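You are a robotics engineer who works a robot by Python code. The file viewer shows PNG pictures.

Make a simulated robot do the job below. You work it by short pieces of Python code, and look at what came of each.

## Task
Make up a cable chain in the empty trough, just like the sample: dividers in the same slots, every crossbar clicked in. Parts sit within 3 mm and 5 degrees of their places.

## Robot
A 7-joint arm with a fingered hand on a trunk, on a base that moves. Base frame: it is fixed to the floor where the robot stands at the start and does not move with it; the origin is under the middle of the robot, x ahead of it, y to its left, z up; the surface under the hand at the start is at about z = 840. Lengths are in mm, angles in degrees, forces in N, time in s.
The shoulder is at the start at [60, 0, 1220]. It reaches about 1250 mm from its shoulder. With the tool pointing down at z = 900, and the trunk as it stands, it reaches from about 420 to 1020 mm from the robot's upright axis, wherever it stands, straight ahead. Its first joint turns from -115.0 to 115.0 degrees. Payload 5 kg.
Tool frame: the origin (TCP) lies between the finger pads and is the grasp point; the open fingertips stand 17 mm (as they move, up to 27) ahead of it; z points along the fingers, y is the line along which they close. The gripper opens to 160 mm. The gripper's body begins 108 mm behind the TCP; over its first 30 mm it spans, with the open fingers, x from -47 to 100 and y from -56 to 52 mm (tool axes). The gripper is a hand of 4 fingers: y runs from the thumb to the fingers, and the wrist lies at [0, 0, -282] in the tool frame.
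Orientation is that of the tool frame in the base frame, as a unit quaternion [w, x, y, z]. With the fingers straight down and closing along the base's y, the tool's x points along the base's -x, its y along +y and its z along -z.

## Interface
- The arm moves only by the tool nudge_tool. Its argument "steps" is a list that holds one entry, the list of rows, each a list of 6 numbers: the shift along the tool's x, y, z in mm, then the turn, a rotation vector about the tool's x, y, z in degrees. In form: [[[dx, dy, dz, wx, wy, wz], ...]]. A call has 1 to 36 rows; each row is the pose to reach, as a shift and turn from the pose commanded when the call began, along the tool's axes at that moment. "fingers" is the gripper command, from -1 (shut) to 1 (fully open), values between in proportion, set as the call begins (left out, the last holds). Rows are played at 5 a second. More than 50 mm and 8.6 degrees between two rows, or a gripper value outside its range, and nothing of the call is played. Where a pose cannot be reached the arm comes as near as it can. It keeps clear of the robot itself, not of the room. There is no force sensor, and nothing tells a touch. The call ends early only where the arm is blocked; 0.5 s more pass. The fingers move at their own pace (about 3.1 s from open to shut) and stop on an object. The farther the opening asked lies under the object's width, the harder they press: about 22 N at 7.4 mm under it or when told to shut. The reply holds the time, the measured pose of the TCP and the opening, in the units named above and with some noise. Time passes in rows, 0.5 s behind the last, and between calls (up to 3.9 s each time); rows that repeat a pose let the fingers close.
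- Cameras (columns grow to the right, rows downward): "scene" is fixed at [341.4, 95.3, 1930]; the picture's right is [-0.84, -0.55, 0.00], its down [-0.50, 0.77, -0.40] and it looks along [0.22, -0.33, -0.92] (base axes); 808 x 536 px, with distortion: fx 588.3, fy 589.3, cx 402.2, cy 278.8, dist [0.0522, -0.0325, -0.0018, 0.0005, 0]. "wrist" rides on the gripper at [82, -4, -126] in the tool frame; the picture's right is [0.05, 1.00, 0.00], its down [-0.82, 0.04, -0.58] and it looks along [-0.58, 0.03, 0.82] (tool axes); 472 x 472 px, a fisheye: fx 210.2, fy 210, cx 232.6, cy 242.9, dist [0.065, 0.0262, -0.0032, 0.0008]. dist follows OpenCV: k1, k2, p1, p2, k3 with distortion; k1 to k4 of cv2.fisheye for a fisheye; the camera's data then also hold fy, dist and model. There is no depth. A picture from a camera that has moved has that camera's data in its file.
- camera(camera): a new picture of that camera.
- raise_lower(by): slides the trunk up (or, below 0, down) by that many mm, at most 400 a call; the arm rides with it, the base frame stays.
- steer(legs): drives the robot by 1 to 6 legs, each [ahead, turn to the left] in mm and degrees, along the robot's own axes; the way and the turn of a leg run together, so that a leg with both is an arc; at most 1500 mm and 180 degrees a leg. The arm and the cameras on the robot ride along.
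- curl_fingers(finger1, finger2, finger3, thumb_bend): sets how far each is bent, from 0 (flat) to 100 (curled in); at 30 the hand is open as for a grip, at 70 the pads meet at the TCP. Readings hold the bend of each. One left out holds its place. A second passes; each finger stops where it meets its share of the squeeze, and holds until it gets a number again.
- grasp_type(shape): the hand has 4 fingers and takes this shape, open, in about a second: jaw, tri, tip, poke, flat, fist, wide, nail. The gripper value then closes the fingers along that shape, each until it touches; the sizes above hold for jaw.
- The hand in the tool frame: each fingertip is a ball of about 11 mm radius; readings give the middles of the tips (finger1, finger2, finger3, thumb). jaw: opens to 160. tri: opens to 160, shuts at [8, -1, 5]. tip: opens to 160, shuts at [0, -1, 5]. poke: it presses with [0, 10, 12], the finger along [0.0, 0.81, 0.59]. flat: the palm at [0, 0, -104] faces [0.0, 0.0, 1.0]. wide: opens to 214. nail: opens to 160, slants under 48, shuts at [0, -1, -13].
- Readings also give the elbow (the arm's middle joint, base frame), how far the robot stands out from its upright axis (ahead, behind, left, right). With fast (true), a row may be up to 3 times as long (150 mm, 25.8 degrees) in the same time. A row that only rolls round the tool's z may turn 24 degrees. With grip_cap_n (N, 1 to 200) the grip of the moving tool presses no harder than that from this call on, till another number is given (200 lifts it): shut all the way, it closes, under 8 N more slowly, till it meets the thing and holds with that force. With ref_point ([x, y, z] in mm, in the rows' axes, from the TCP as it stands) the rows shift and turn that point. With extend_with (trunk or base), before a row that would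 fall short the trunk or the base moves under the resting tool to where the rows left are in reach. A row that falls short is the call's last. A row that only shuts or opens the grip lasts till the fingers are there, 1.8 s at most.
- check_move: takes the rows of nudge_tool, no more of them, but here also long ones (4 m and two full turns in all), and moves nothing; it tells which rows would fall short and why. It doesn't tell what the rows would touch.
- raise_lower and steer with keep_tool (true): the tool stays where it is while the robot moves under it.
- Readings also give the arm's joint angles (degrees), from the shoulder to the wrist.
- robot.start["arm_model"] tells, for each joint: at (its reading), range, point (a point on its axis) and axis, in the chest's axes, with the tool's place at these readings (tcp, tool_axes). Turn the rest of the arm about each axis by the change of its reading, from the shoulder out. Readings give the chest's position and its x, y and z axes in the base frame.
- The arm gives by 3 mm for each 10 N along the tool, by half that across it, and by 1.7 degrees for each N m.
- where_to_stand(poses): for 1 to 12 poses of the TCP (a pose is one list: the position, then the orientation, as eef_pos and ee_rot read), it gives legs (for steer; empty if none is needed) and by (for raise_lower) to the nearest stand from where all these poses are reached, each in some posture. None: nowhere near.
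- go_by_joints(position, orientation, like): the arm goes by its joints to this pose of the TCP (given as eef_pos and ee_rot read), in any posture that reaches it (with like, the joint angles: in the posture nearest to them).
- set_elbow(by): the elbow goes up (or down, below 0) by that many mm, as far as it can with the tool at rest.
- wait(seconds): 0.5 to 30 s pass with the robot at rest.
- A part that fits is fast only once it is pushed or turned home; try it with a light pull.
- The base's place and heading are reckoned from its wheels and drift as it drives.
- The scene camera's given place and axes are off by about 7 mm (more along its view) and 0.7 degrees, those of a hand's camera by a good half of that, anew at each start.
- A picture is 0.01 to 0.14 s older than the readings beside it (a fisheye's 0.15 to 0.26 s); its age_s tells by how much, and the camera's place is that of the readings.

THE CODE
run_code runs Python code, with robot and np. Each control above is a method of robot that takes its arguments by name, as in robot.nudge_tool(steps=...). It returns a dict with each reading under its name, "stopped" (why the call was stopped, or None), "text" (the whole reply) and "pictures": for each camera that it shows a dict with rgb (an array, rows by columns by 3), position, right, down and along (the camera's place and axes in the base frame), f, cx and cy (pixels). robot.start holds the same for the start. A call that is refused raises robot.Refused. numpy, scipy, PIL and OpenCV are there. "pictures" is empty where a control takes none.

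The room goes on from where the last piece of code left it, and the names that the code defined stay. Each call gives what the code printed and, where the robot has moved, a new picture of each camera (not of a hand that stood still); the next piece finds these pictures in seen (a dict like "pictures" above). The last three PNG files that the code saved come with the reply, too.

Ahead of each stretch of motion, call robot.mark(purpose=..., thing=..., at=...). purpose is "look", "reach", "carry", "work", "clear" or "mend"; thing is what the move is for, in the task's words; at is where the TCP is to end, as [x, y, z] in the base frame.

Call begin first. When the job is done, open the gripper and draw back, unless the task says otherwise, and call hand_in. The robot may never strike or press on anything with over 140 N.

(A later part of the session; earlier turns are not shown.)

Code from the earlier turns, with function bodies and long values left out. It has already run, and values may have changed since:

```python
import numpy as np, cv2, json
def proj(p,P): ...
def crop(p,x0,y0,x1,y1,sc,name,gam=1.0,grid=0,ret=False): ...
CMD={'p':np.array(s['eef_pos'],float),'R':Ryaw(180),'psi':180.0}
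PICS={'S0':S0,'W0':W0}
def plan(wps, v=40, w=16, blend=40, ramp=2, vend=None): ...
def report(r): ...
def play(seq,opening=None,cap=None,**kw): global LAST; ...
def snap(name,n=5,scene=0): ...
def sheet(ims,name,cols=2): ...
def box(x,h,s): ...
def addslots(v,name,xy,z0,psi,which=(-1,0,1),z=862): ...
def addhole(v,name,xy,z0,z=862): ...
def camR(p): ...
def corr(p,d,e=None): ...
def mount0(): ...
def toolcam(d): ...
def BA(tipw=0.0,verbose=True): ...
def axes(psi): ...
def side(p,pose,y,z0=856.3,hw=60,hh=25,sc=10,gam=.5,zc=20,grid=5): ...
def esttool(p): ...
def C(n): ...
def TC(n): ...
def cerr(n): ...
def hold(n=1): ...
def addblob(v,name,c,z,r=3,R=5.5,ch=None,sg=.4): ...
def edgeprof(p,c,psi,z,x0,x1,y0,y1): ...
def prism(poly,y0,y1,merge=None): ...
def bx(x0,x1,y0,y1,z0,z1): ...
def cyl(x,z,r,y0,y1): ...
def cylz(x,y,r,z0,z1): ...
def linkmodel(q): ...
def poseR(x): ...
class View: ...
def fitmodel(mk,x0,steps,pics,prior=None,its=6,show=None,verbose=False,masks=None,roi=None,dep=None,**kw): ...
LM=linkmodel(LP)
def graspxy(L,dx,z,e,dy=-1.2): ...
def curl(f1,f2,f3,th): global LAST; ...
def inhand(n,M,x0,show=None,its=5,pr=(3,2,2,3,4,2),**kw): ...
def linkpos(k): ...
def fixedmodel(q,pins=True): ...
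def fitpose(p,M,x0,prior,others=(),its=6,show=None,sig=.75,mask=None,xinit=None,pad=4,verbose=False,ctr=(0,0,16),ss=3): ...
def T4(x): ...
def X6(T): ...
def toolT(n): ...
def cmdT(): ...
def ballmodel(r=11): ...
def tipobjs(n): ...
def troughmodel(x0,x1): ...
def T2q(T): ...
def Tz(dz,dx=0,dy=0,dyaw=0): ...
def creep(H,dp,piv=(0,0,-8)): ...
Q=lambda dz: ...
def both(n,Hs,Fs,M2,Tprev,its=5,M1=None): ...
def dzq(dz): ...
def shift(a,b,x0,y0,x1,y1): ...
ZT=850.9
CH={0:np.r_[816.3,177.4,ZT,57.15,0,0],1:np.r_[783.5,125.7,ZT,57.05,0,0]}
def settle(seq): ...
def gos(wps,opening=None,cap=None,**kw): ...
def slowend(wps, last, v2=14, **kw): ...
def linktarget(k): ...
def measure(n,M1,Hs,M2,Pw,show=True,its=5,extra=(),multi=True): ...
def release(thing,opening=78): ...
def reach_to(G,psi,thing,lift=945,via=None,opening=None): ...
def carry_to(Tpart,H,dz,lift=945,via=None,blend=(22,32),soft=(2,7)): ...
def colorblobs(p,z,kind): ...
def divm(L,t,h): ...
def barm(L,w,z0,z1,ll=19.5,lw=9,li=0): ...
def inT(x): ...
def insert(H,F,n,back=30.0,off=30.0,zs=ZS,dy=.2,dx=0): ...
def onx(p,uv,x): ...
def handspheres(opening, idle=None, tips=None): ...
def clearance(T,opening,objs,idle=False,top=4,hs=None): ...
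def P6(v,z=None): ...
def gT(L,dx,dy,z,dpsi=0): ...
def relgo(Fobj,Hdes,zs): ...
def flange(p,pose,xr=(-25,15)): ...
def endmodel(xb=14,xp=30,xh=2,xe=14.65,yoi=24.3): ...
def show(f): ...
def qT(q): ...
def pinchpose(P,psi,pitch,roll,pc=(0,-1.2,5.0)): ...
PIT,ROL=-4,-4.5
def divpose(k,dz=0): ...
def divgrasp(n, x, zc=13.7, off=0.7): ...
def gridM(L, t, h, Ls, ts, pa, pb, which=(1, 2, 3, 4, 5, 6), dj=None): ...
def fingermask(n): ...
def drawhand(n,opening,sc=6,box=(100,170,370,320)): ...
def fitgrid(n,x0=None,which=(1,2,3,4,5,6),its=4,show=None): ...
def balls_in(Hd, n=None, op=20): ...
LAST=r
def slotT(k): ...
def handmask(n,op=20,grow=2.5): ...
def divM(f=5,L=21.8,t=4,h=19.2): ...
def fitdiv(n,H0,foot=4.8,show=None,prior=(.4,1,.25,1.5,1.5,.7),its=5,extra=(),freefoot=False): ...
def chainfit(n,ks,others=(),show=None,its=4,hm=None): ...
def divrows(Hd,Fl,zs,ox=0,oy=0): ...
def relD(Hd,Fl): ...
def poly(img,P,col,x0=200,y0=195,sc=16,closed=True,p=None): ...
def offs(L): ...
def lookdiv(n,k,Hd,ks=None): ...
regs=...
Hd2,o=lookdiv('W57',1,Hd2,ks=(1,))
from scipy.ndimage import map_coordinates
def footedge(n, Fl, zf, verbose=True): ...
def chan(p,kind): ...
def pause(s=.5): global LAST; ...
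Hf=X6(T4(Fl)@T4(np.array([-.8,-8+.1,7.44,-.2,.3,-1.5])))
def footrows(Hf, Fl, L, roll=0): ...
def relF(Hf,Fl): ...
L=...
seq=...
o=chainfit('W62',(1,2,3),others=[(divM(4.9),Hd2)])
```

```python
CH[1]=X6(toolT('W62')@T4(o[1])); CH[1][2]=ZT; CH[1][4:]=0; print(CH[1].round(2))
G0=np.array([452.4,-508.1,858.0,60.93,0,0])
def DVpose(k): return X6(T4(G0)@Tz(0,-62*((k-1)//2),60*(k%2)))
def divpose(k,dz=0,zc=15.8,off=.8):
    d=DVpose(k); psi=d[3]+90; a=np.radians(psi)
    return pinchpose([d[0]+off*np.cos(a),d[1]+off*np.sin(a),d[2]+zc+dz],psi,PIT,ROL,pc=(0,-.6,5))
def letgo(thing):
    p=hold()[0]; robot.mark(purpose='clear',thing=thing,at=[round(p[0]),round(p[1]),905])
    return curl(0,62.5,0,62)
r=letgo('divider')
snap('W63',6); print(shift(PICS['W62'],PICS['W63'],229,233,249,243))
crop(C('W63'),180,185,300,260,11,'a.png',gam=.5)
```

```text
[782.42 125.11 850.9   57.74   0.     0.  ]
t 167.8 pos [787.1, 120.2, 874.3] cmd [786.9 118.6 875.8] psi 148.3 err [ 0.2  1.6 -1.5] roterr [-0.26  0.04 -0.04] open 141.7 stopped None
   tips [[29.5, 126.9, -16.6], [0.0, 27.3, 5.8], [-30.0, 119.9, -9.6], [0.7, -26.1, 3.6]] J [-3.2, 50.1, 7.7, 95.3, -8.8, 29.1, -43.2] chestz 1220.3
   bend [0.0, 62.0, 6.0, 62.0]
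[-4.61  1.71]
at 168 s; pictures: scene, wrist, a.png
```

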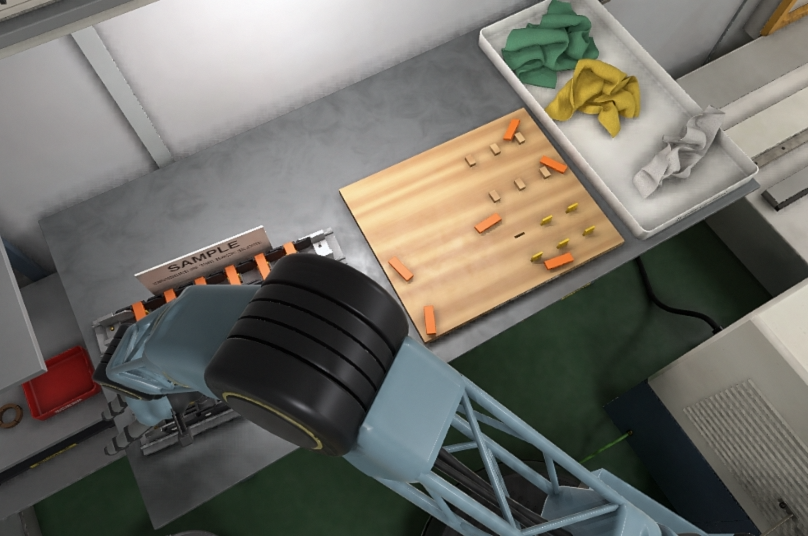

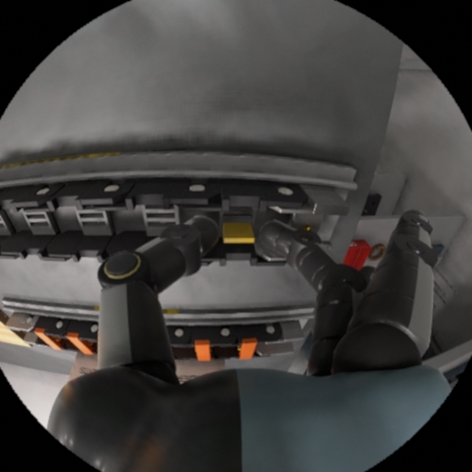

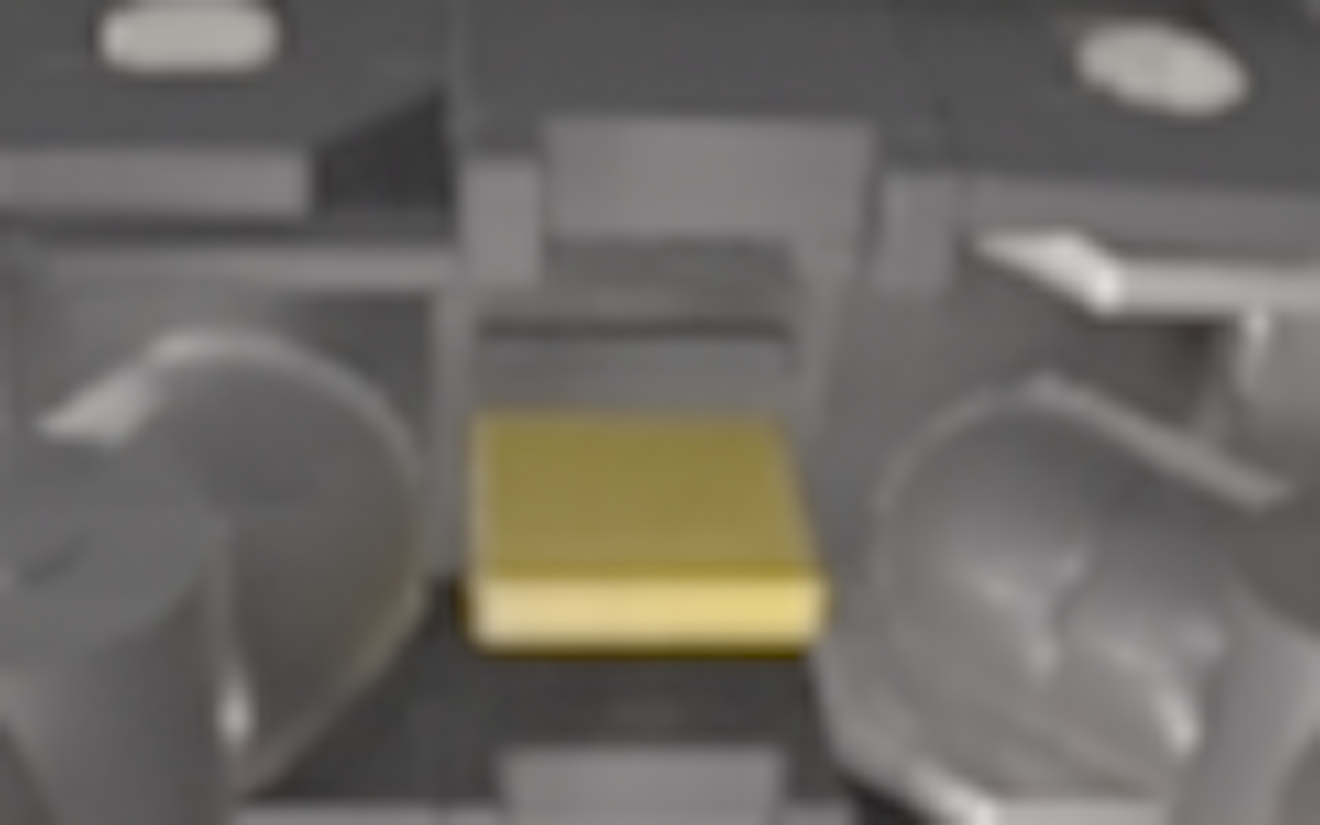

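```python
o62=o; sh=[]
o=chainfit('W63',(1,2),others=[(divM(4.9),Hd2)],hm=handmask('W63',32))
D0=X6(T4(o[1])@Tz(7,0,-8))
Dx=fitpose(TC('W63'),divM(4.9),D0,[1,1,1,2,3,3],others=[(LM,o[1])]+tipobjs('W63'),its=5,show=sh,ctr=(0,0,10))
D=relD(Dx,o[1]); print('top centre',(D@[0,0,19.2,1])[:3].round(2))
print('Hf',Hf.round(2)); print('Hf if seated, from W62',X6(T4(o62[1])@Tz(7.04-5.1,0,-8)).round(2), X6(T4(o62[1])@Tz(7,0,-8)@D@Tz(-4.9)).round(2))
print('fit-based foot',[ (T4(np.array(h))@[0,0,-4.9,1])[:3].round(2) for h in ([-0.41,0.71,-20.17,-90.74,3.24,4.73],[-0.55,0.14,-19.94,-91.26,5.29,4.23],[-0.85,-0.16,-19.81,-91.8,4.88,4.19],Hd2)])
footedge('W63',o[1],0); footedge('W62',o62[1],0)
sheet(sh,'a.png',1)
```

```text
fit [  7.92   1.38 -24.   -90.85   5.16   3.91] sd [0.17 0.1  0.21 0.12 0.16 0.14] rms 9.53 0.217
   link 1 rel. to stored [-0.39 -0.31 -0.56 -0.25  0.04  0.45]
fit [  9.6   60.99 -18.32 -91.43   5.34   3.75] sd [0.14 0.14 0.25 0.1  0.13 0.1 ] rms 5.98 0.161
   link 2 rel. to stored [-0.92 -0.36 -0.27  0.2   0.18  0.34]
fit [ -0.59   1.14 -15.16 -89.6    4.59   0.13] sd [0.47 0.21 0.56 0.56 0.73 1.23] rms 3.61 0.075
divider rel. to its seat [-0.43  0.11  2.4   1.28 -0.48 -3.89] foot centre [-0.38 -0.22 -2.59]
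top centre [-0.62  1.41 21.55]
Hf [  0.25   0.57 -24.25 -91.46   4.89   2.66]
Hf if seated, from W62 [  0.43   1.07 -23.78 -90.63   5.11   3.84] [  0.04   1.23 -21.21 -89.38   4.54   0.06]
fit-based foot [array([ -0.  ,   0.98, -25.05]), array([ -0.18,   0.58, -24.81]), array([ -0.48,   0.24, -24.68]), array([ -0.98,   0.14, -24.06])]
W63 front edge off (left,right) [0.35 0.2 ] ends [-11.35  11.35] mid 0.0
W62 front edge off (left,right) [0.35 0.4 ] ends [-10.2  11.2] mid 0.5
at 168 s; pictures: a.png
```

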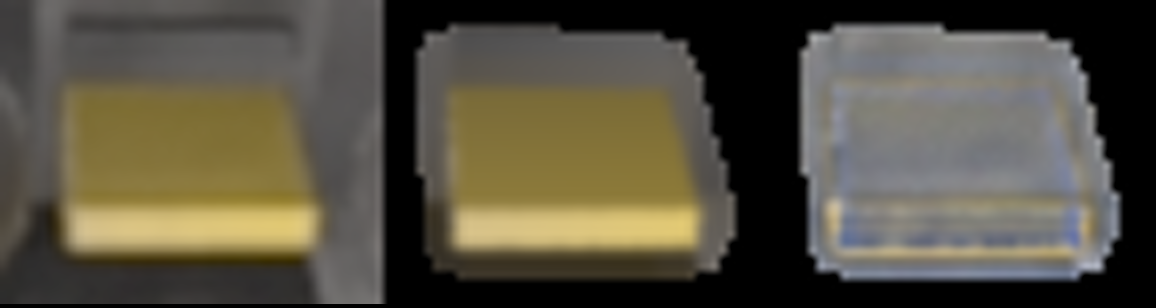

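```python
def ease(seq):
    seq=list(seq); a=seq[-2] if len(seq)>1 else hold()[0]; b=seq[-1]
    return seq[:-1]+[b+(a-b)*.15,b+(a-b)*.01,b,b]
def liftout(h=30):
    return play(offs([(0,0,z) for z in (4,14,h)]))
def todiv(k,opening=28):
    q=divpose(k,21); q[:3]-=np.array([.3,.8,-.3]); b=q.copy(); b[2]=935; a=hold()[0].copy(); a[2]=935
    robot.mark(purpose='reach',thing='divider',at=[round(float(g)) for g in divpose(k)[:3]])
    return play(ease(plan([a,b,q],blend=[22,30],ramp=2)),opening=opening)
liftout(); r=todiv(4); print(r['bend'],r['shape'])
snap('W64',8); cerr('W64')
left=[1,3,4,5,6]
sh=[]; xg4=fitgrid('W64',which=left,show=sh); sheet(sh,'a.png',1)
```

```text
t 168.9 pos [786.9, 120.6, 904.9] cmd [786.9 118.6 905.8] psi 148.3 err [-0.   2.  -0.9] roterr [-0.18 -0.1  -0.05] open 143.4 stopped None
   tips [[29.5, 126.9, -16.6], [0.0, 27.3, 5.8], [-30.2, 120.6, -12.5], [0.0, -28.2, 4.0]] J [-2.9, 47.5, 8.3, 95.8, -8.6, 31.2, -43.3] chestz 1220.3
t 174.0 pos [421.2, -561.3, 899.1] cmd [ 421.1 -562.4  900.1] psi 150.9 err [ 0.1  1.1 -1. ] roterr [ 0.07 -0.3  -0.05] open 28.1 stopped None
   tips [[30.8, 122.0, -12.4], [0.0, 24.4, 5.6], [-30.2, 120.5, -10.5], [0.3, -25.4, 4.2]] J [74.4, 46.0, 19.3, 103.8, -14.8, 31.4, -109.3] chestz 1220.8
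[3.0, 63.0, 4.0, 63.0] tip
W64 est-cmd [ 0.08  1.93 -1.03] cam [ 0.   2.8 -1. ] read [ 0.1  1.1 -1. ] rot(world) [-0.22 -0.28 -0.02]
W64 grid in tool [  0.93 -57.69 -46.65 -89.87   4.72   4.39] [0.08 0.07 0.18 0.05 0.14 0.13] [3.22] world [ 452.84 -508.09  857.1    61.03    0.28    0.03]
at 174 s; pictures: scene, wrist, a.png
```

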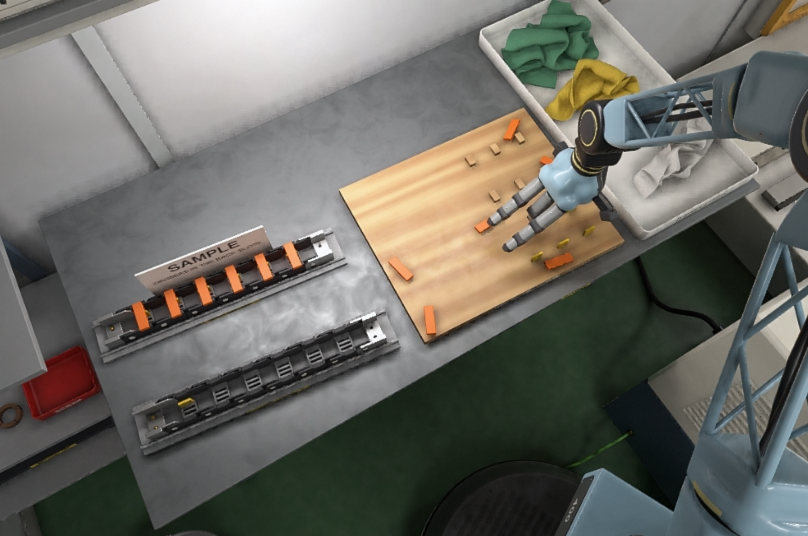

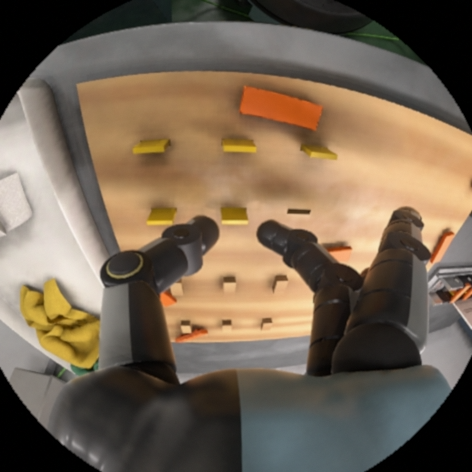

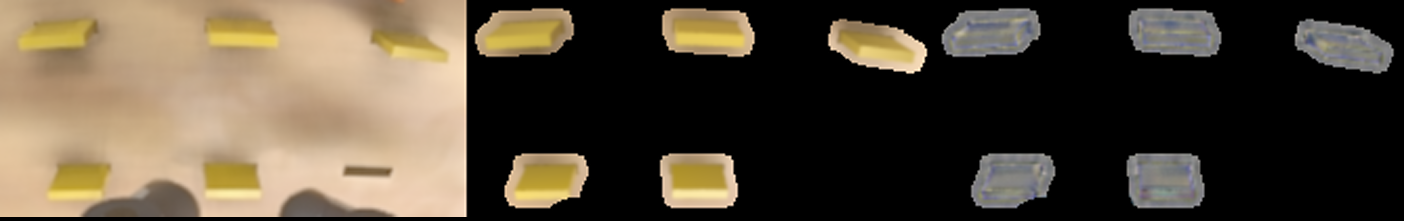

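```python
def pickdiv(k,xg_,want=(.35,.65,-20.9)):
    D=T4(xg_)@Tz(0,-62*((k-1)//2),60*(k%2)); d=D[:3,3]-np.array(want); print('shift in tool',d.round(2))
    q=hold()[0].copy(); q0=q.copy(); q[:3]+=cmdT()[:3,:3]@d
    lat=(q-q0); lat[2]=0; dz=q[2]-q0[2]
    seq=[q0+lat*a+np.array([0,0,dz*b,0,0,0]) for a,b in ((.6,.2),(1,.6),(1,.9),(1,1),(1,1))]
    return play(seq)
def gripdiv():
    global LAST
    play(hold(1),opening=12)
    LAST=robot.curl_fingers(finger1=0,finger3=0); report(LAST); print(LAST['bend'])
pickdiv(4,xg4)
snap('W65',6); cerr('W65')
x=fitgrid('W65',X6(Tz(21)@T4(xg4))*[0,0,0,1,1,1]+np.r_[np.array([.35,.65,-20.9])+poseR(xg4)@[62,0,0],0,0,0],which=left)
Hd=X6(T4(x)@Tz(0,-62,0)); print(Hd.round(2),balls_in(Hd))
crop(C('W65'),170,195,310,265,9,'a.png',gam=.55)
```

```text
shift in tool [  0.44   3.45 -20.66]
t 175.3 pos [421.8, -564.6, 879.9] cmd [ 421.1 -564.4  879.3] psi 150.9 err [ 0.7 -0.2  0.6] roterr [ 0.07 -0.3  -0.05] open 28.1 stopped None
   tips [[30.8, 122.0, -12.4], [0.0, 24.4, 5.6], [-30.2, 120.5, -10.5], [0.3, -25.4, 4.2]] J [73.8, 48.0, 18.6, 103.1, -15.4, 30.1, -109.1] chestz 1220.9
W65 est-cmd [0.55 0.75 0.22] cam [ 0.4  1.7 -0.2] read [ 0.7 -0.2  0.6] rot(world) [-0.21 -0.25 -0.03]
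W65 grid in tool [  2.18 -61.81 -26.31 -89.92   4.71   4.47] [0.1  0.08 0.2  0.06 0.16 0.14] [3.21] world [ 452.09 -507.78  857.94   60.97    0.28    0.14]
[  2.09  -0.02 -21.22 -89.92   4.71   4.47] [[ 19.39  -0.83  16.58]
 [-24.1   -0.83  15.81]]
at 175 s; pictures: scene, wrist, a.png
```

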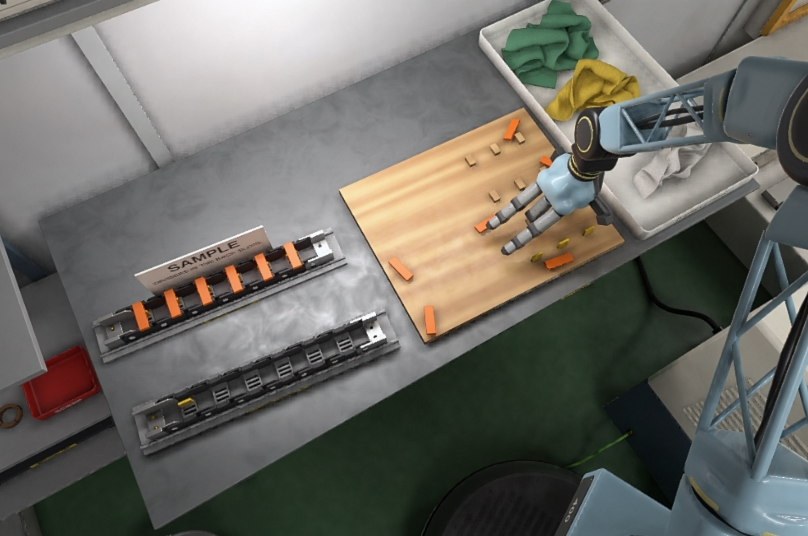

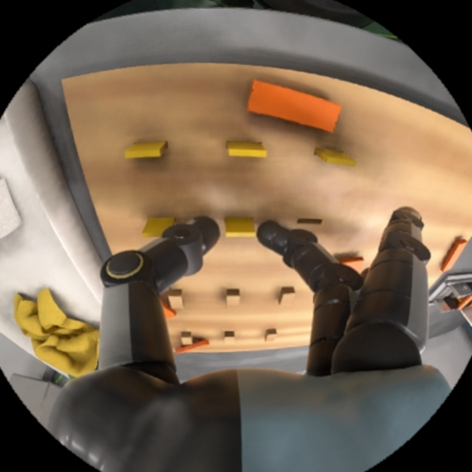

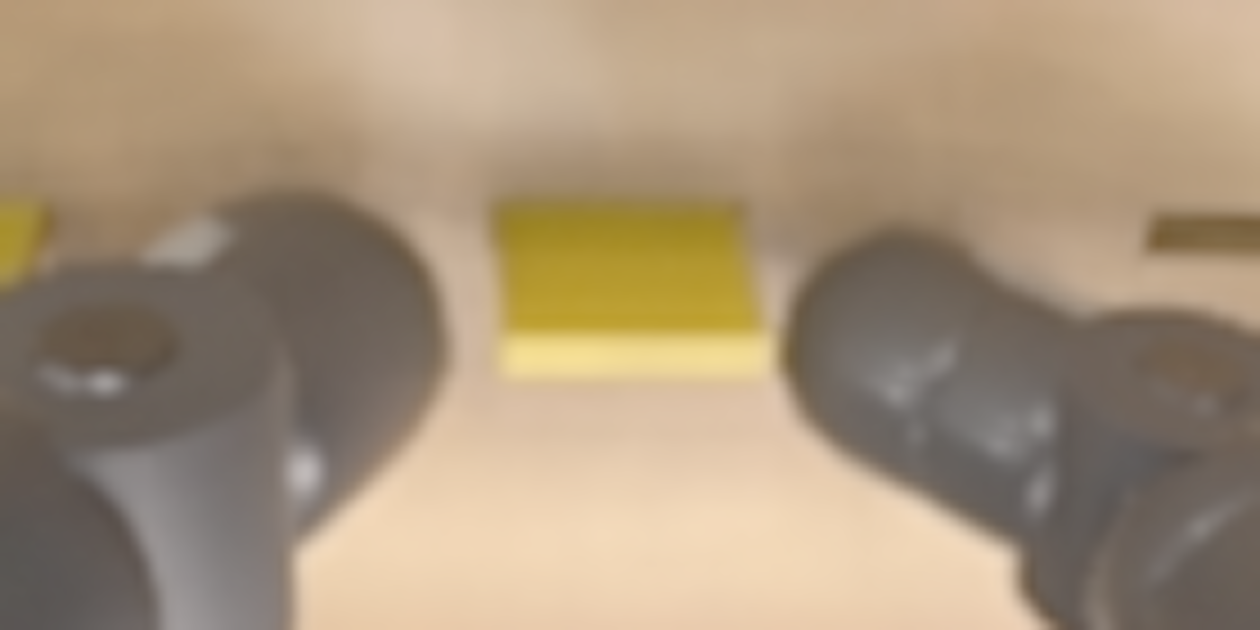

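```python
def toolshift(d,n=3):
    q=hold()[0].copy(); q[:3]+=cmdT()[:3,:3]@np.array(d,float); return play([q]*n)
toolshift([1.8,-.65,-.3])
snap('W66',6); cerr('W66')
x=fitgrid('W66',X6(Tz(.3,-1.7,.6)@T4(x)),which=left)
Hd=X6(T4(x)@Tz(0,-62,0)); print(Hd.round(2),balls_in(Hd))
```

```text
t 176.2 pos [421.1, -562.6, 879.7] cmd [ 419.8 -563.   878.9] psi 150.9 err [1.3 0.4 0.8] roterr [ 0.29 -0.36 -0.06] open 27.7 stopped None
   tips [[30.8, 122.0, -12.4], [0.0, 24.4, 5.6], [-30.2, 120.5, -10.5], [0.5, -26.8, 4.4]] J [73.7, 47.8, 18.5, 103.5, -15.5, 29.8, -109.0] chestz 1220.8
W66 est-cmd [1.17 1.86 0.64] cam [1.1 3.3 0.5] read [1.3 0.4 0.8] rot(world) [-0.38 -0.2   0.02]
W66 grid in tool [  0.46 -60.5  -26.4  -89.97   4.51   4.5 ] [0.09 0.08 0.19 0.06 0.16 0.13] [3.14] world [ 452.3  -507.23  857.74   60.98    0.25    0.13]
[  0.42   1.3  -21.52 -89.97   4.51   4.5 ] [[ 20.75   0.88  16.79]
 [-22.74   0.86  16.17]]
at 176 s; pictures: scene, wrist
```

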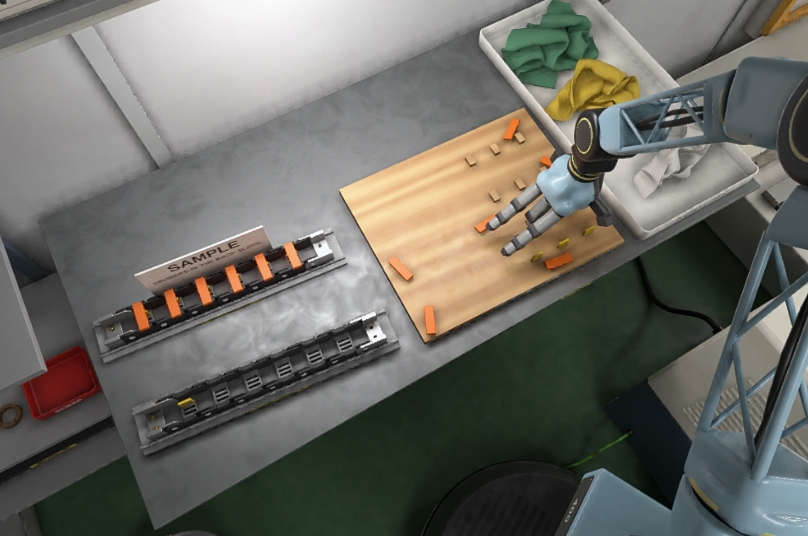

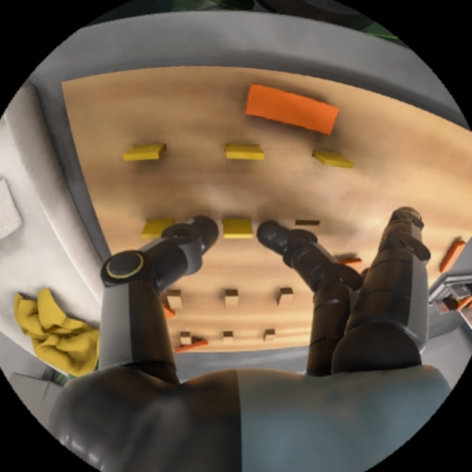

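```python
def footT(x,y,z,th,roll=0): return Tz(7.04+z,-11+x,-8+y)@T4(np.array([0,0,0,0,-th,roll]))@Tz(0,11)
def carrydiv(k,Hf,z=9.5):
    Tl=T4(np.array(CH[k],float)); q=T2q(Tl@footT(1,.8,z,4)@np.linalg.inv(T4(Hf))); q[:3]-=np.array([.5,1.8,0])
    robot.mark(purpose='carry',thing='divider',at=[round(float(g)) for g in (Tl@footT(0,0,-5,0)@np.linalg.inv(T4(Hf)))[:3,3]])
    p=hold()[0]; pre=[p+np.array([0,0,z_,0,0,0]) for z_ in (3,10)]; a=p.copy(); a[2]=930; b=q.copy(); b[2]=930
    z0=CMD['p'][2]; CMD['p']=CMD['p']+[0,0,10]
    try: seq=plan([a,b,q],blend=[20,26],ramp=2)
    finally: CMD['p'][2]=z0
    return play(pre+ease(seq))
def footfix(n,Hf):
    # correct the foot's place in the tool frame by its colour edges (front edge and finger-side end)
    p=TC(n); im=p['rgb']; Yl=(im[...,0]+im[...,1])/2-im[...,2]; T=T4(Hf); out=[]; ys=np.arange(-4,8,.05)
    for xs in (np.arange(-8,-2,.5),np.arange(2,8,.5)):
        P=np.stack(np.broadcast_arrays(xs[:,None],ys[None,:],0.,1.),-1)@T.T; uv=proj(p,P[...,:3])
        g=map_coordinates(Yl,[uv[...,1],uv[...,0]],order=3).mean(0); i=np.argmax(g<(g[:30].mean()+g[-30:].mean())/2); out.append(ys[i]-2)
    xs=np.arange(-16,16,.05); P=np.stack(np.broadcast_arrays(xs[None,:],(np.mean(out)+2-np.array([1.2,1.6,2.0]))[:,None],0.,1.),-1)@T.T; uv=proj(p,P[...,:3])
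    g=map_coordinates(Yl,[uv[...,1],uv[...,0]],order=3).mean(0); k=np.nonzero(g>(g[250:390].mean()+min(g[:30].mean(),g[-30:].mean()))/2)[0]
    print(n,'edge',np.round(out,2),'ends',xs[k[[0,-1]]].round(2)); return np.array([xs[k[-1]]-11.15,np.mean(out)-.25])
for n in ('W52','W53','W57','W60'): print(footfix(n,X6(T4(np.array([.14,.64,-20.37,-90.5,4.2,4.25]))@Tz(-4.9))))
gripdiv()
snap('W67',6)
x=fitgrid('W67',x,which=[1,3,5,6]); Hd=X6(T4(x)@Tz(0,-62,0)); print(Hd.round(2),balls_in(Hd))
Hd[1]=.5*(Hd[1]+.64); Hd[3]=-90.6; Hf=X6(T4(Hd)@Tz(-4.9))
carrydiv(2,Hf)
snap('W68',10); cerr('W68')
o=chainfit('W68',(1,2,3),others=[(divM(4.9),Hd)])
print(footfix('W68',Hf)); relF(Hf,o[2])
crop(C('W68'),180,185,300,260,11,'a.png',gam=.5)
```

```text
W52 edge [-0.75 -0.8 ] ends [-10.95  11.55]
[ 0.4   -1.025]
W53 edge [-0.5 -0.6] ends [-11.05  11.5 ]
[ 0.35 -0.8 ]
W57 edge [-0.8  -0.85] ends [-10.9   11.55]
[ 0.4   -1.075]
W60 edge [-0.9 -0.9] ends [-10.95  11.55]
[ 0.4  -1.15]
t 177.7 pos [419.9, -561.8, 877.9] cmd [ 419.8 -563.   878.9] psi 150.9 err [ 0.1  1.2 -1. ] roterr [ 0.09 -0.19 -0.04] open 19.6 stopped None
   tips [[30.0, 109.6, -3.1], [0.3, 18.0, 4.5], [-29.9, 108.0, -1.9], [-0.7, -21.5, 2.6]] J [73.8, 47.9, 18.5, 103.4, -15.4, 29.8, -109.0] chestz 1220.8
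t 178.7 pos [419.9, -561.8, 877.9] cmd [ 419.8 -563.   878.9] psi 150.9 err [ 0.1  1.2 -1. ] roterr [ 0.07 -0.3  -0.05] open 132.5 stopped None
   tips [[30.6, 122.9, -13.3], [0.3, 18.0, 4.5], [-30.0, 119.2, -9.5], [-0.7, -21.5, 2.6]] J [73.9, 47.9, 18.6, 103.4, -15.4, 29.8, -109.0] chestz 1220.8
[3.0, 67.0, 5.0, 65.0]
W67 grid in tool [  0.   -60.63 -25.69 -89.86   4.75   4.5 ] [0.1  0.08 0.24 0.06 0.14 0.15] [3.37] world [ 452.07 -507.47  857.17   61.03    0.29    0.2 ]
[ -0.15   1.16 -20.56 -89.86   4.75   4.5 ] [[ 20.61   1.34  15.86]
 [-22.87   1.39  15.06]]
t 184.0 pos [754.9, 72.3, 892.3] cmd [753.   69.4 893.5] psi 147.0 err [ 1.9  2.9 -1.2] roterr [-0.18  0.02 -0.01] open 133.1 stopped None
   tips [[30.6, 122.9, -13.3], [0.3, 18.0, 4.5], [-30.0, 119.2, -9.5], [-0.7, -21.5, 2.6]] J [2.9, 45.0, 9.3, 104.7, -5.9, 21.7, -48.9] chestz 1220.4
W68 est-cmd [ 1.93  3.36 -1.38] cam [ 1.9  3.8 -1.6] read [ 1.9  2.9 -1.2] rot(world) [ 0.05 -0.1  -0.03]
fit [  8.64 -52.37 -50.62 -89.37   8.72   4.83] sd [0.2  0.24 0.49 0.15 0.18 0.16] rms 10.29 0.225
   link 1 rel. to stored [ 0.59 -0.27 -1.37 -0.17 -0.04  0.11]
fit [  8.82   6.74 -41.37 -90.05   8.8    4.85] sd [0.15 0.1  0.26 0.11 0.17 0.13] rms 7.71 0.183
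   link 2 rel. to stored [ 0.14 -0.36 -1.29  0.19 -0.01  0.23]
fit [  9.19  65.63 -32.59 -90.21   8.88   4.99] sd [0.15 0.16 0.28 0.12 0.14 0.11] rms 7.13 0.197
   link 3 rel. to stored [ 0.81 -0.68 -1.66 -0.07  0.05  0.39]
W68 edge [-1.3  -1.45] ends [-11.65  10.95]
[-0.2   -1.625]
foot [ 2.94  0.85 10.21 -0.2  -4.09 -0.28] lead end [2.97 0.89 9.43]
at 184 s; pictures: scene, wrist, a.png
```

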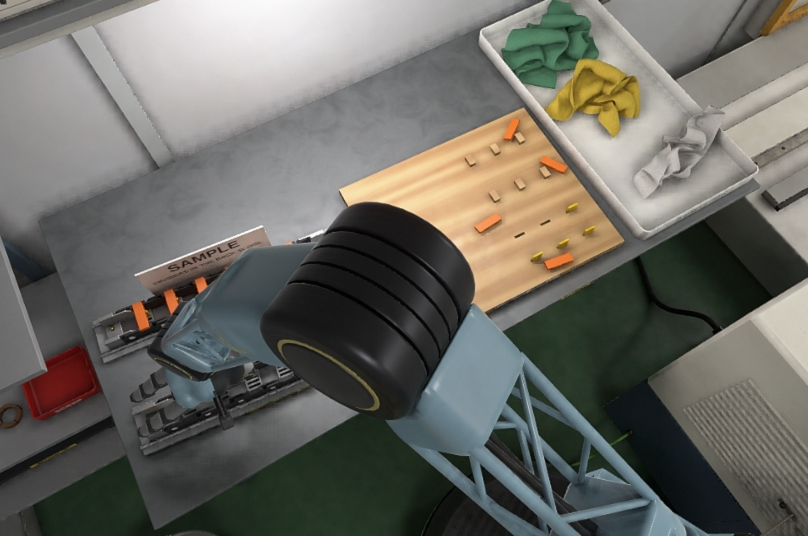

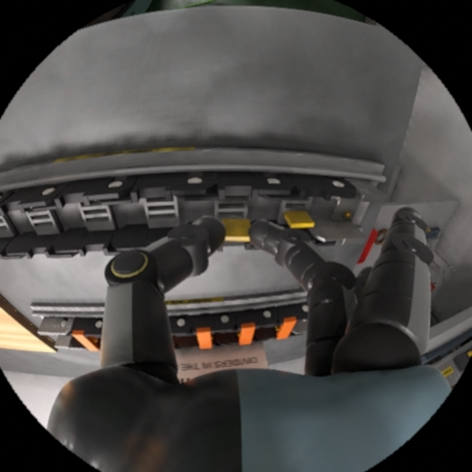

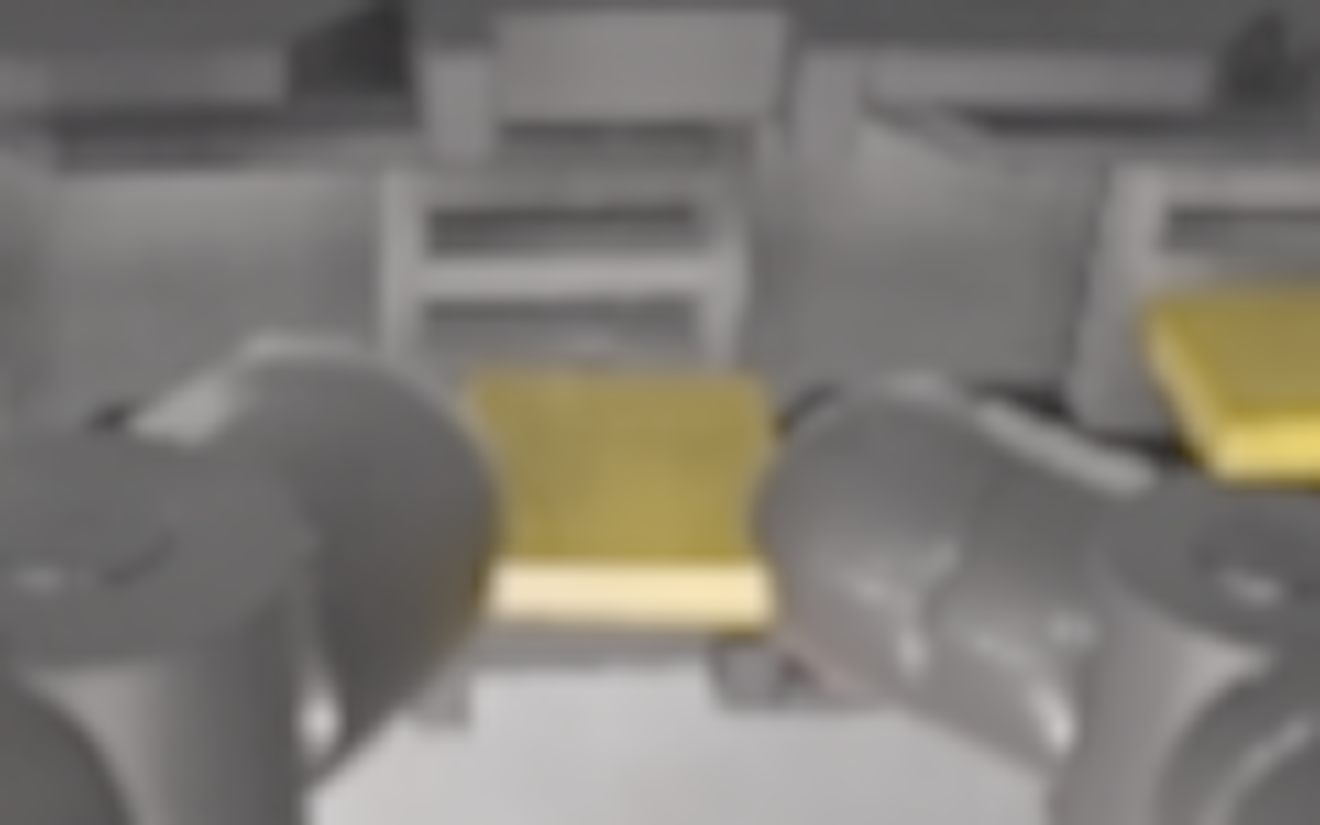

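```python
def calfoot(n,Hd):
    H0=X6(T4(Hd)@Tz(-3.9)); c=footfix(n,H0); return X6(T4(H0)@Tz(0,c[0]-.35,c[1]+.2))
Hd[3]=-91.1; Hf=calfoot('W68',Hd); print(Hf.round(2)); relF(Hf,o[2])
def keeptilt(Hf,Fl):
    x=X6(np.linalg.inv(T4(Fl))@T4(Hf)); return -x[4],x[5]
th,ro=keeptilt(Hf,o[2])
r=play(footrows(Hf,o[2],[(1.5,.1,7,th),(1.1,.1,4,th),(1.1,.1,2.3,th),(1.1,.1,2,th),(1.1,.1,2,th),(1.1,.1,2,th)],roll=ro))
snap('W69',10); cerr('W69')
o=chainfit('W69',(2,3),others=[(divM(4.9),Hd)])
print(footfix('W69',Hf)); relF(Hf,o[2])
crop(C('W69'),180,185,300,260,11,'a.png',gam=.5)
```

```text
W68 edge [-0.65 -0.75] ends [-11.65  10.8 ]
[ -0.57   1.93 -24.44 -91.1    4.75   4.5 ]
foot [ 2.17  0.12 11.16 -0.7  -4.13 -0.2 ] lead end [ 2.2   0.25 10.37]
t 185.3 pos [753.1, 71.8, 885.0] cmd [752.3  68.4 885.1] psi 147.7 err [ 0.8  3.4 -0.1] roterr [-0.03 -0.09  0.31] open 133.1 stopped None
   tips [[30.6, 122.9, -13.3], [0.3, 18.0, 4.5], [-30.0, 119.2, -9.5], [-0.7, -21.5, 2.6]] J [3.1, 45.7, 9.4, 104.8, -6.2, 21.1, -49.3] chestz 1220.5
W69 est-cmd [ 1.08  2.61 -0.13] cam [ 1.4  1.8 -0.2] read [ 0.8  3.4 -0.1] rot(world) [-0.06 -0.09 -0.3 ]
fit [  7.42   3.97 -33.24 -90.68   8.77   4.78] sd [0.18 0.1  0.25 0.11 0.17 0.14] rms 9.41 0.199
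   link 2 rel. to stored [-0.69 -0.8   0.13  0.01  0.    0.19]
fit [  8.67  62.77 -23.73 -90.63   8.88   4.74] sd [0.15 0.16 0.3  0.1  0.13 0.1 ] rms 7.32 0.207
   link 3 rel. to stored [-0.06 -0.63  0.52 -0.06  0.12  0.15]
W69 edge [0.35 0.3 ] ends [-11.   11.3]
[0.15  0.075]
foot [ 0.76  0.81  2.62 -0.09 -4.04 -0.23] lead end [0.79 0.83 1.84]
at 185 s; pictures: scene, wrist, a.png
```

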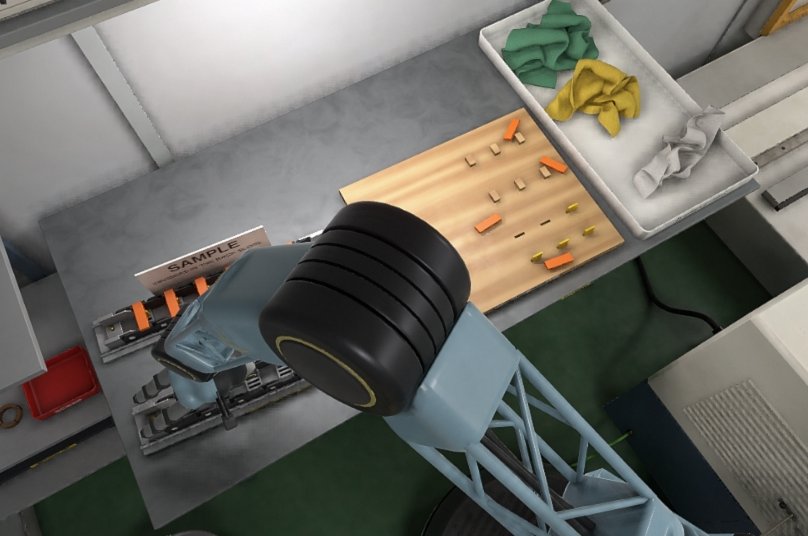

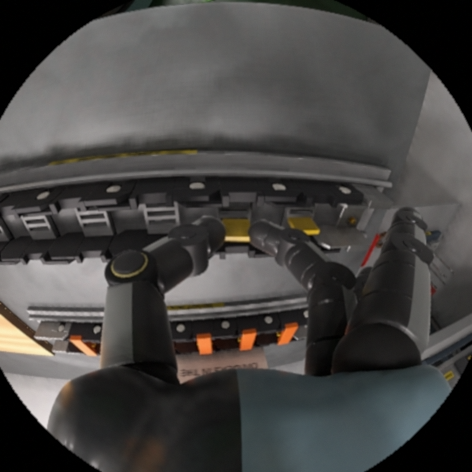

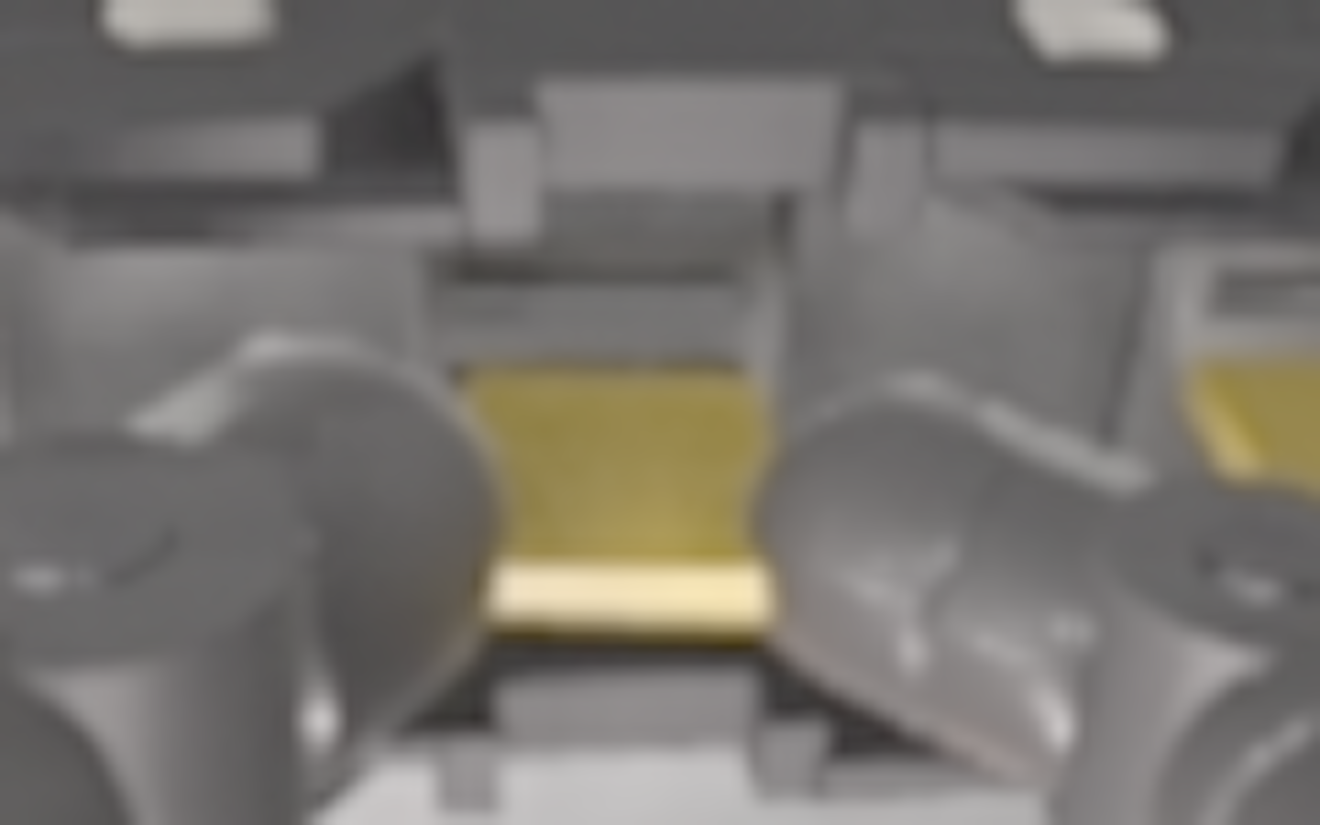

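```python
def feel(Hf,Fl,ycorr=0):
    D=relF(Hf,Fl); le=(D@[-11,0,0,1])[:3]+[11,0,0]; dx=1.0-le[0]; dy=-(le[1]+ycorr); dz=-le[2]
    L=[(dx,dy+y,dz+z) for y,z in ((-.3,1.4),(-.85,1.0),(0,.75),(.8,.5),(0,.25),(-.8,0),(0,-.3),(.65,-.6),(0,-1.2),(0,-1.9),(0,-1.9),(0,-1.9))]
    L[0]=(L[0][0],L[0][1],min(L[0][2],0)); L[1]=(L[1][0],L[1][1],min(L[1][2],0))
    return play(offs(L))
feel(Hf,o[2],.15)
snap('W70',10); cerr('W70')
o=chainfit('W70',(2,3),others=[(divM(4.9),Hd)])
print(shift(PICS['W69'],PICS['W70'],222,232,256,246)); relF(Hf,o[2])
crop(C('W70'),180,185,300,260,11,'a.png',gam=.5)
```

```text
foot [ 0.76  0.81  2.62 -0.09 -4.04 -0.23] lead end [0.79 0.83 1.84]
t 187.8 pos [752.2, 69.5, 881.9] cmd [753.3  68.1 881.4] psi 147.7 err [-1.1  1.4  0.5] roterr [-0.03 -0.09  0.31] open 133.1 stopped None
   tips [[30.6, 122.9, -13.3], [0.3, 18.0, 4.5], [-30.0, 119.2, -9.5], [-0.7, -21.5, 2.6]] J [3.2, 46.2, 9.4, 104.6, -6.3, 20.9, -49.4] chestz 1220.5
W70 est-cmd [ 0.28  2.46 -0.44] cam [ 1.6  3.5 -1.4] read [-1.1  1.4  0.5] rot(world) [-0.   -0.11 -0.23]
fit [  8.45   2.6  -29.14 -90.69   8.75   4.86] sd [0.16 0.1  0.22 0.11 0.17 0.14] rms 9.05 0.173
   link 2 rel. to stored [-0.31  0.2   0.24  0.06 -0.07  0.29]
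fit [  9.94  61.42 -19.08 -90.85   9.04   4.78] sd [0.14 0.15 0.27 0.09 0.13 0.09] rms 5.92 0.16
   link 3 rel. to stored [ 0.23  0.59  1.09 -0.21  0.2   0.24]
[-0.01  0.06]
foot [ 0.05 -0.57 -1.52 -0.07 -4.03 -0.31] lead end [ 0.08 -0.56 -2.29]
at 188 s; pictures: scene, wrist, a.png
```

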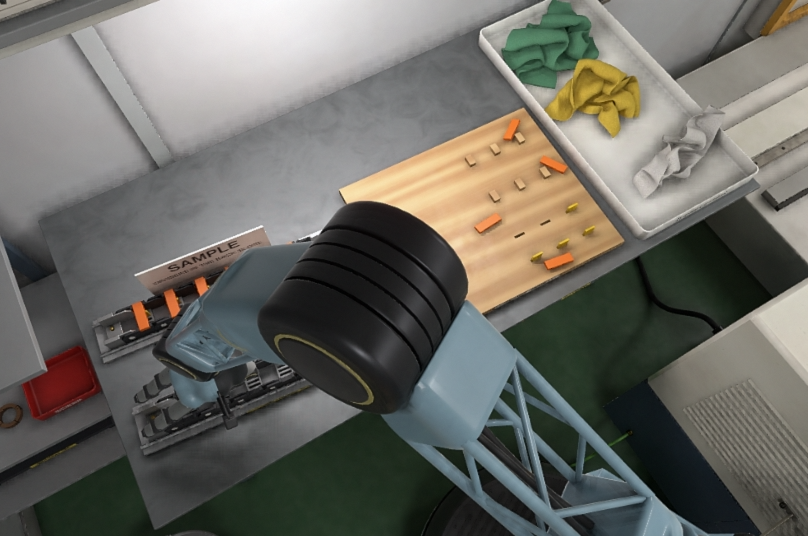

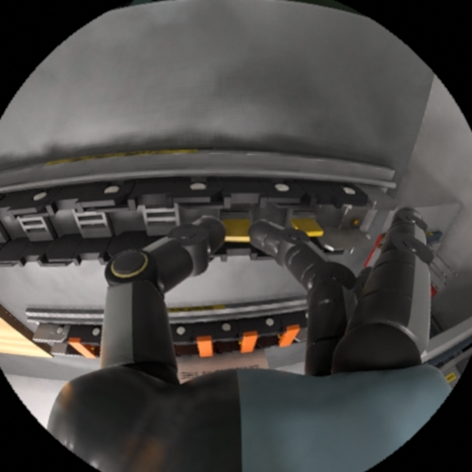

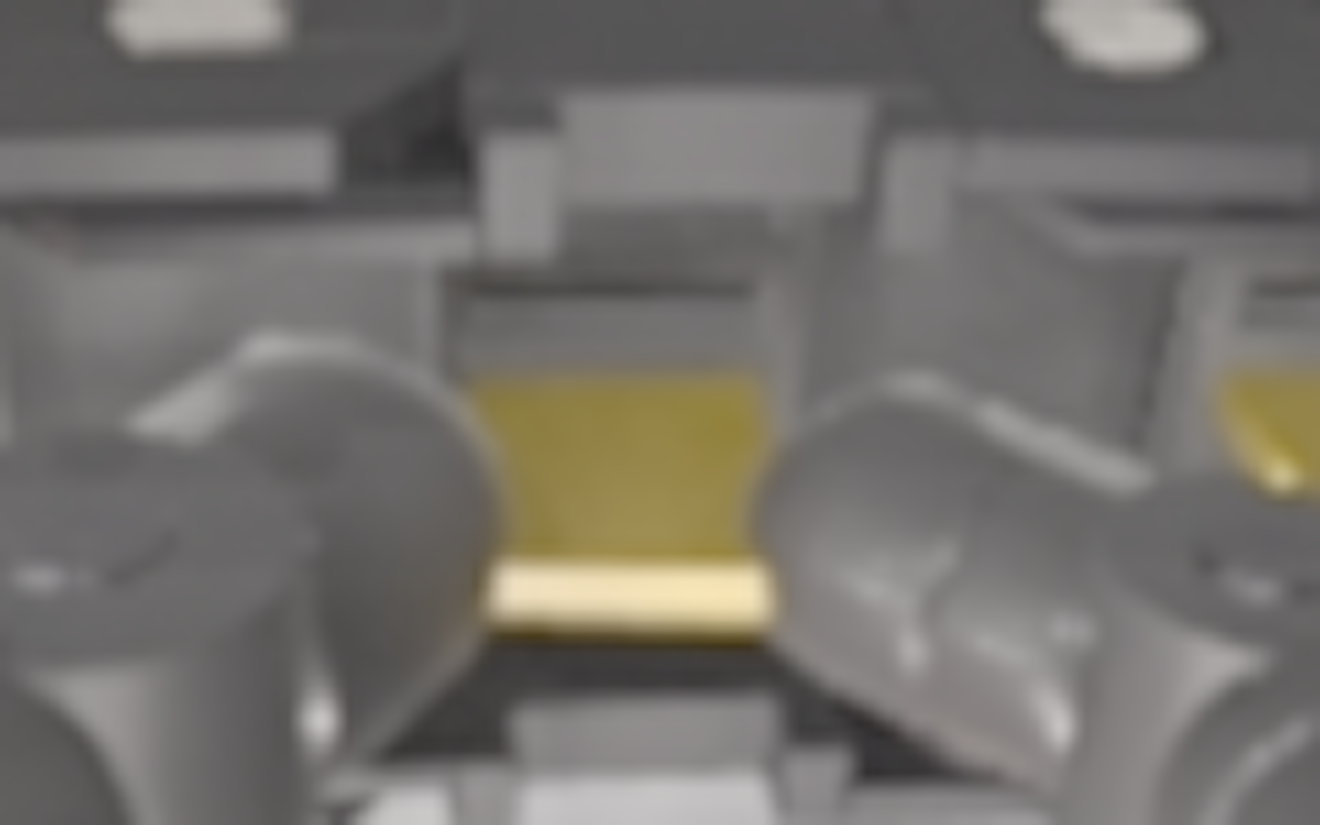

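```python
def home(Hf,Fl):
    D=relF(Hf,Fl); le=(D@[-11,0,0,1])[:3]+[11,0,0]; th,ro=keeptilt(Hf,Fl); y=np.clip(le[1],-.4,.3); z=le[2]
    L=[(0,y,z-.4,th*.8),(-.1,y,z-1.3,th*.5),(0,y,-4.8,th*.2),(.1,y,-6.2,0),(.1,y,-6.9,0),(.1,y,-6.9,0)]
    if le[0]>.45: L=[(.1,y,z-.2,th),(-.3,y,z-.5,th*.85)]+[(-.3,)+L[1][1:]]+L[2:]
    seq=footrows(Hf,Fl,L,roll=ro)
    for q in seq: q[3]=CMD['psi']
    robot.mark(purpose='work',thing='divider',at=[round(float(g)) for g in seq[-1][:3]])
    return play(seq)
home(Hf,o[2])
snap('W71',6); cerr('W71')
o=chainfit('W71',(2,),others=[(divM(4.9),Hd)])
D=relF(Hf,o[2])
if D[2,3]<-4.3:
    letgo('divider'); snap('W72',6)
    crop(C('W72'),180,185,340,260,8,'a.png',gam=.5)
```

```text
foot [ 0.05 -0.57 -1.52 -0.07 -4.03 -0.31] lead end [ 0.08 -0.56 -2.29]
t 189.2 pos [754.2, 71.5, 876.9] cmd [754.1  69.7 876.1] psi 147.7 err [0.1 1.8 0.8] roterr [ 0.1  -0.13 -0.18] open 132.6 stopped None
   tips [[30.6, 122.9, -13.3], [0.3, 18.0, 4.5], [-30.0, 119.2, -9.5], [-0.7, -21.5, 2.6]] J [-1.3, 46.9, 5.6, 102.4, -7.6, 24.6, -46.4] chestz 1220.5
W71 est-cmd [0.14 2.5  0.73] cam [0.1 3.2 0.6] read [0.1 1.8 0.8] rot(world) [-0.14 -0.03  0.17]
fit [  7.83   2.08 -25.39 -90.68   4.56   4.89] sd [0.15 0.1  0.2  0.1  0.16 0.13] rms 10.12 0.207
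   link 2 rel. to stored [-0.55  0.25 -0.12  0.48 -0.07  0.33]
foot [ 0.17 -0.29 -5.36 -0.43  0.15 -0.36] lead end [ 0.17 -0.21 -5.33]
t 190.4 pos [754.3, 71.0, 874.7] cmd [754.1  69.7 876.1] psi 147.7 err [ 0.2  1.3 -1.4] roterr [ 0.1  -0.13 -0.18] open 144.5 stopped None
   tips [[30.3, 126.3, -16.8], [0.6, 25.4, 5.5], [-29.5, 122.3, -12.6], [-0.1, -29.0, 3.9]] J [-1.3, 47.1, 5.6, 102.4, -7.6, 24.4, -46.4] chestz 1220.5
   bend [0.0, 62.0, 2.0, 61.0]
at 190 s; pictures: scene, wrist, a.png
```

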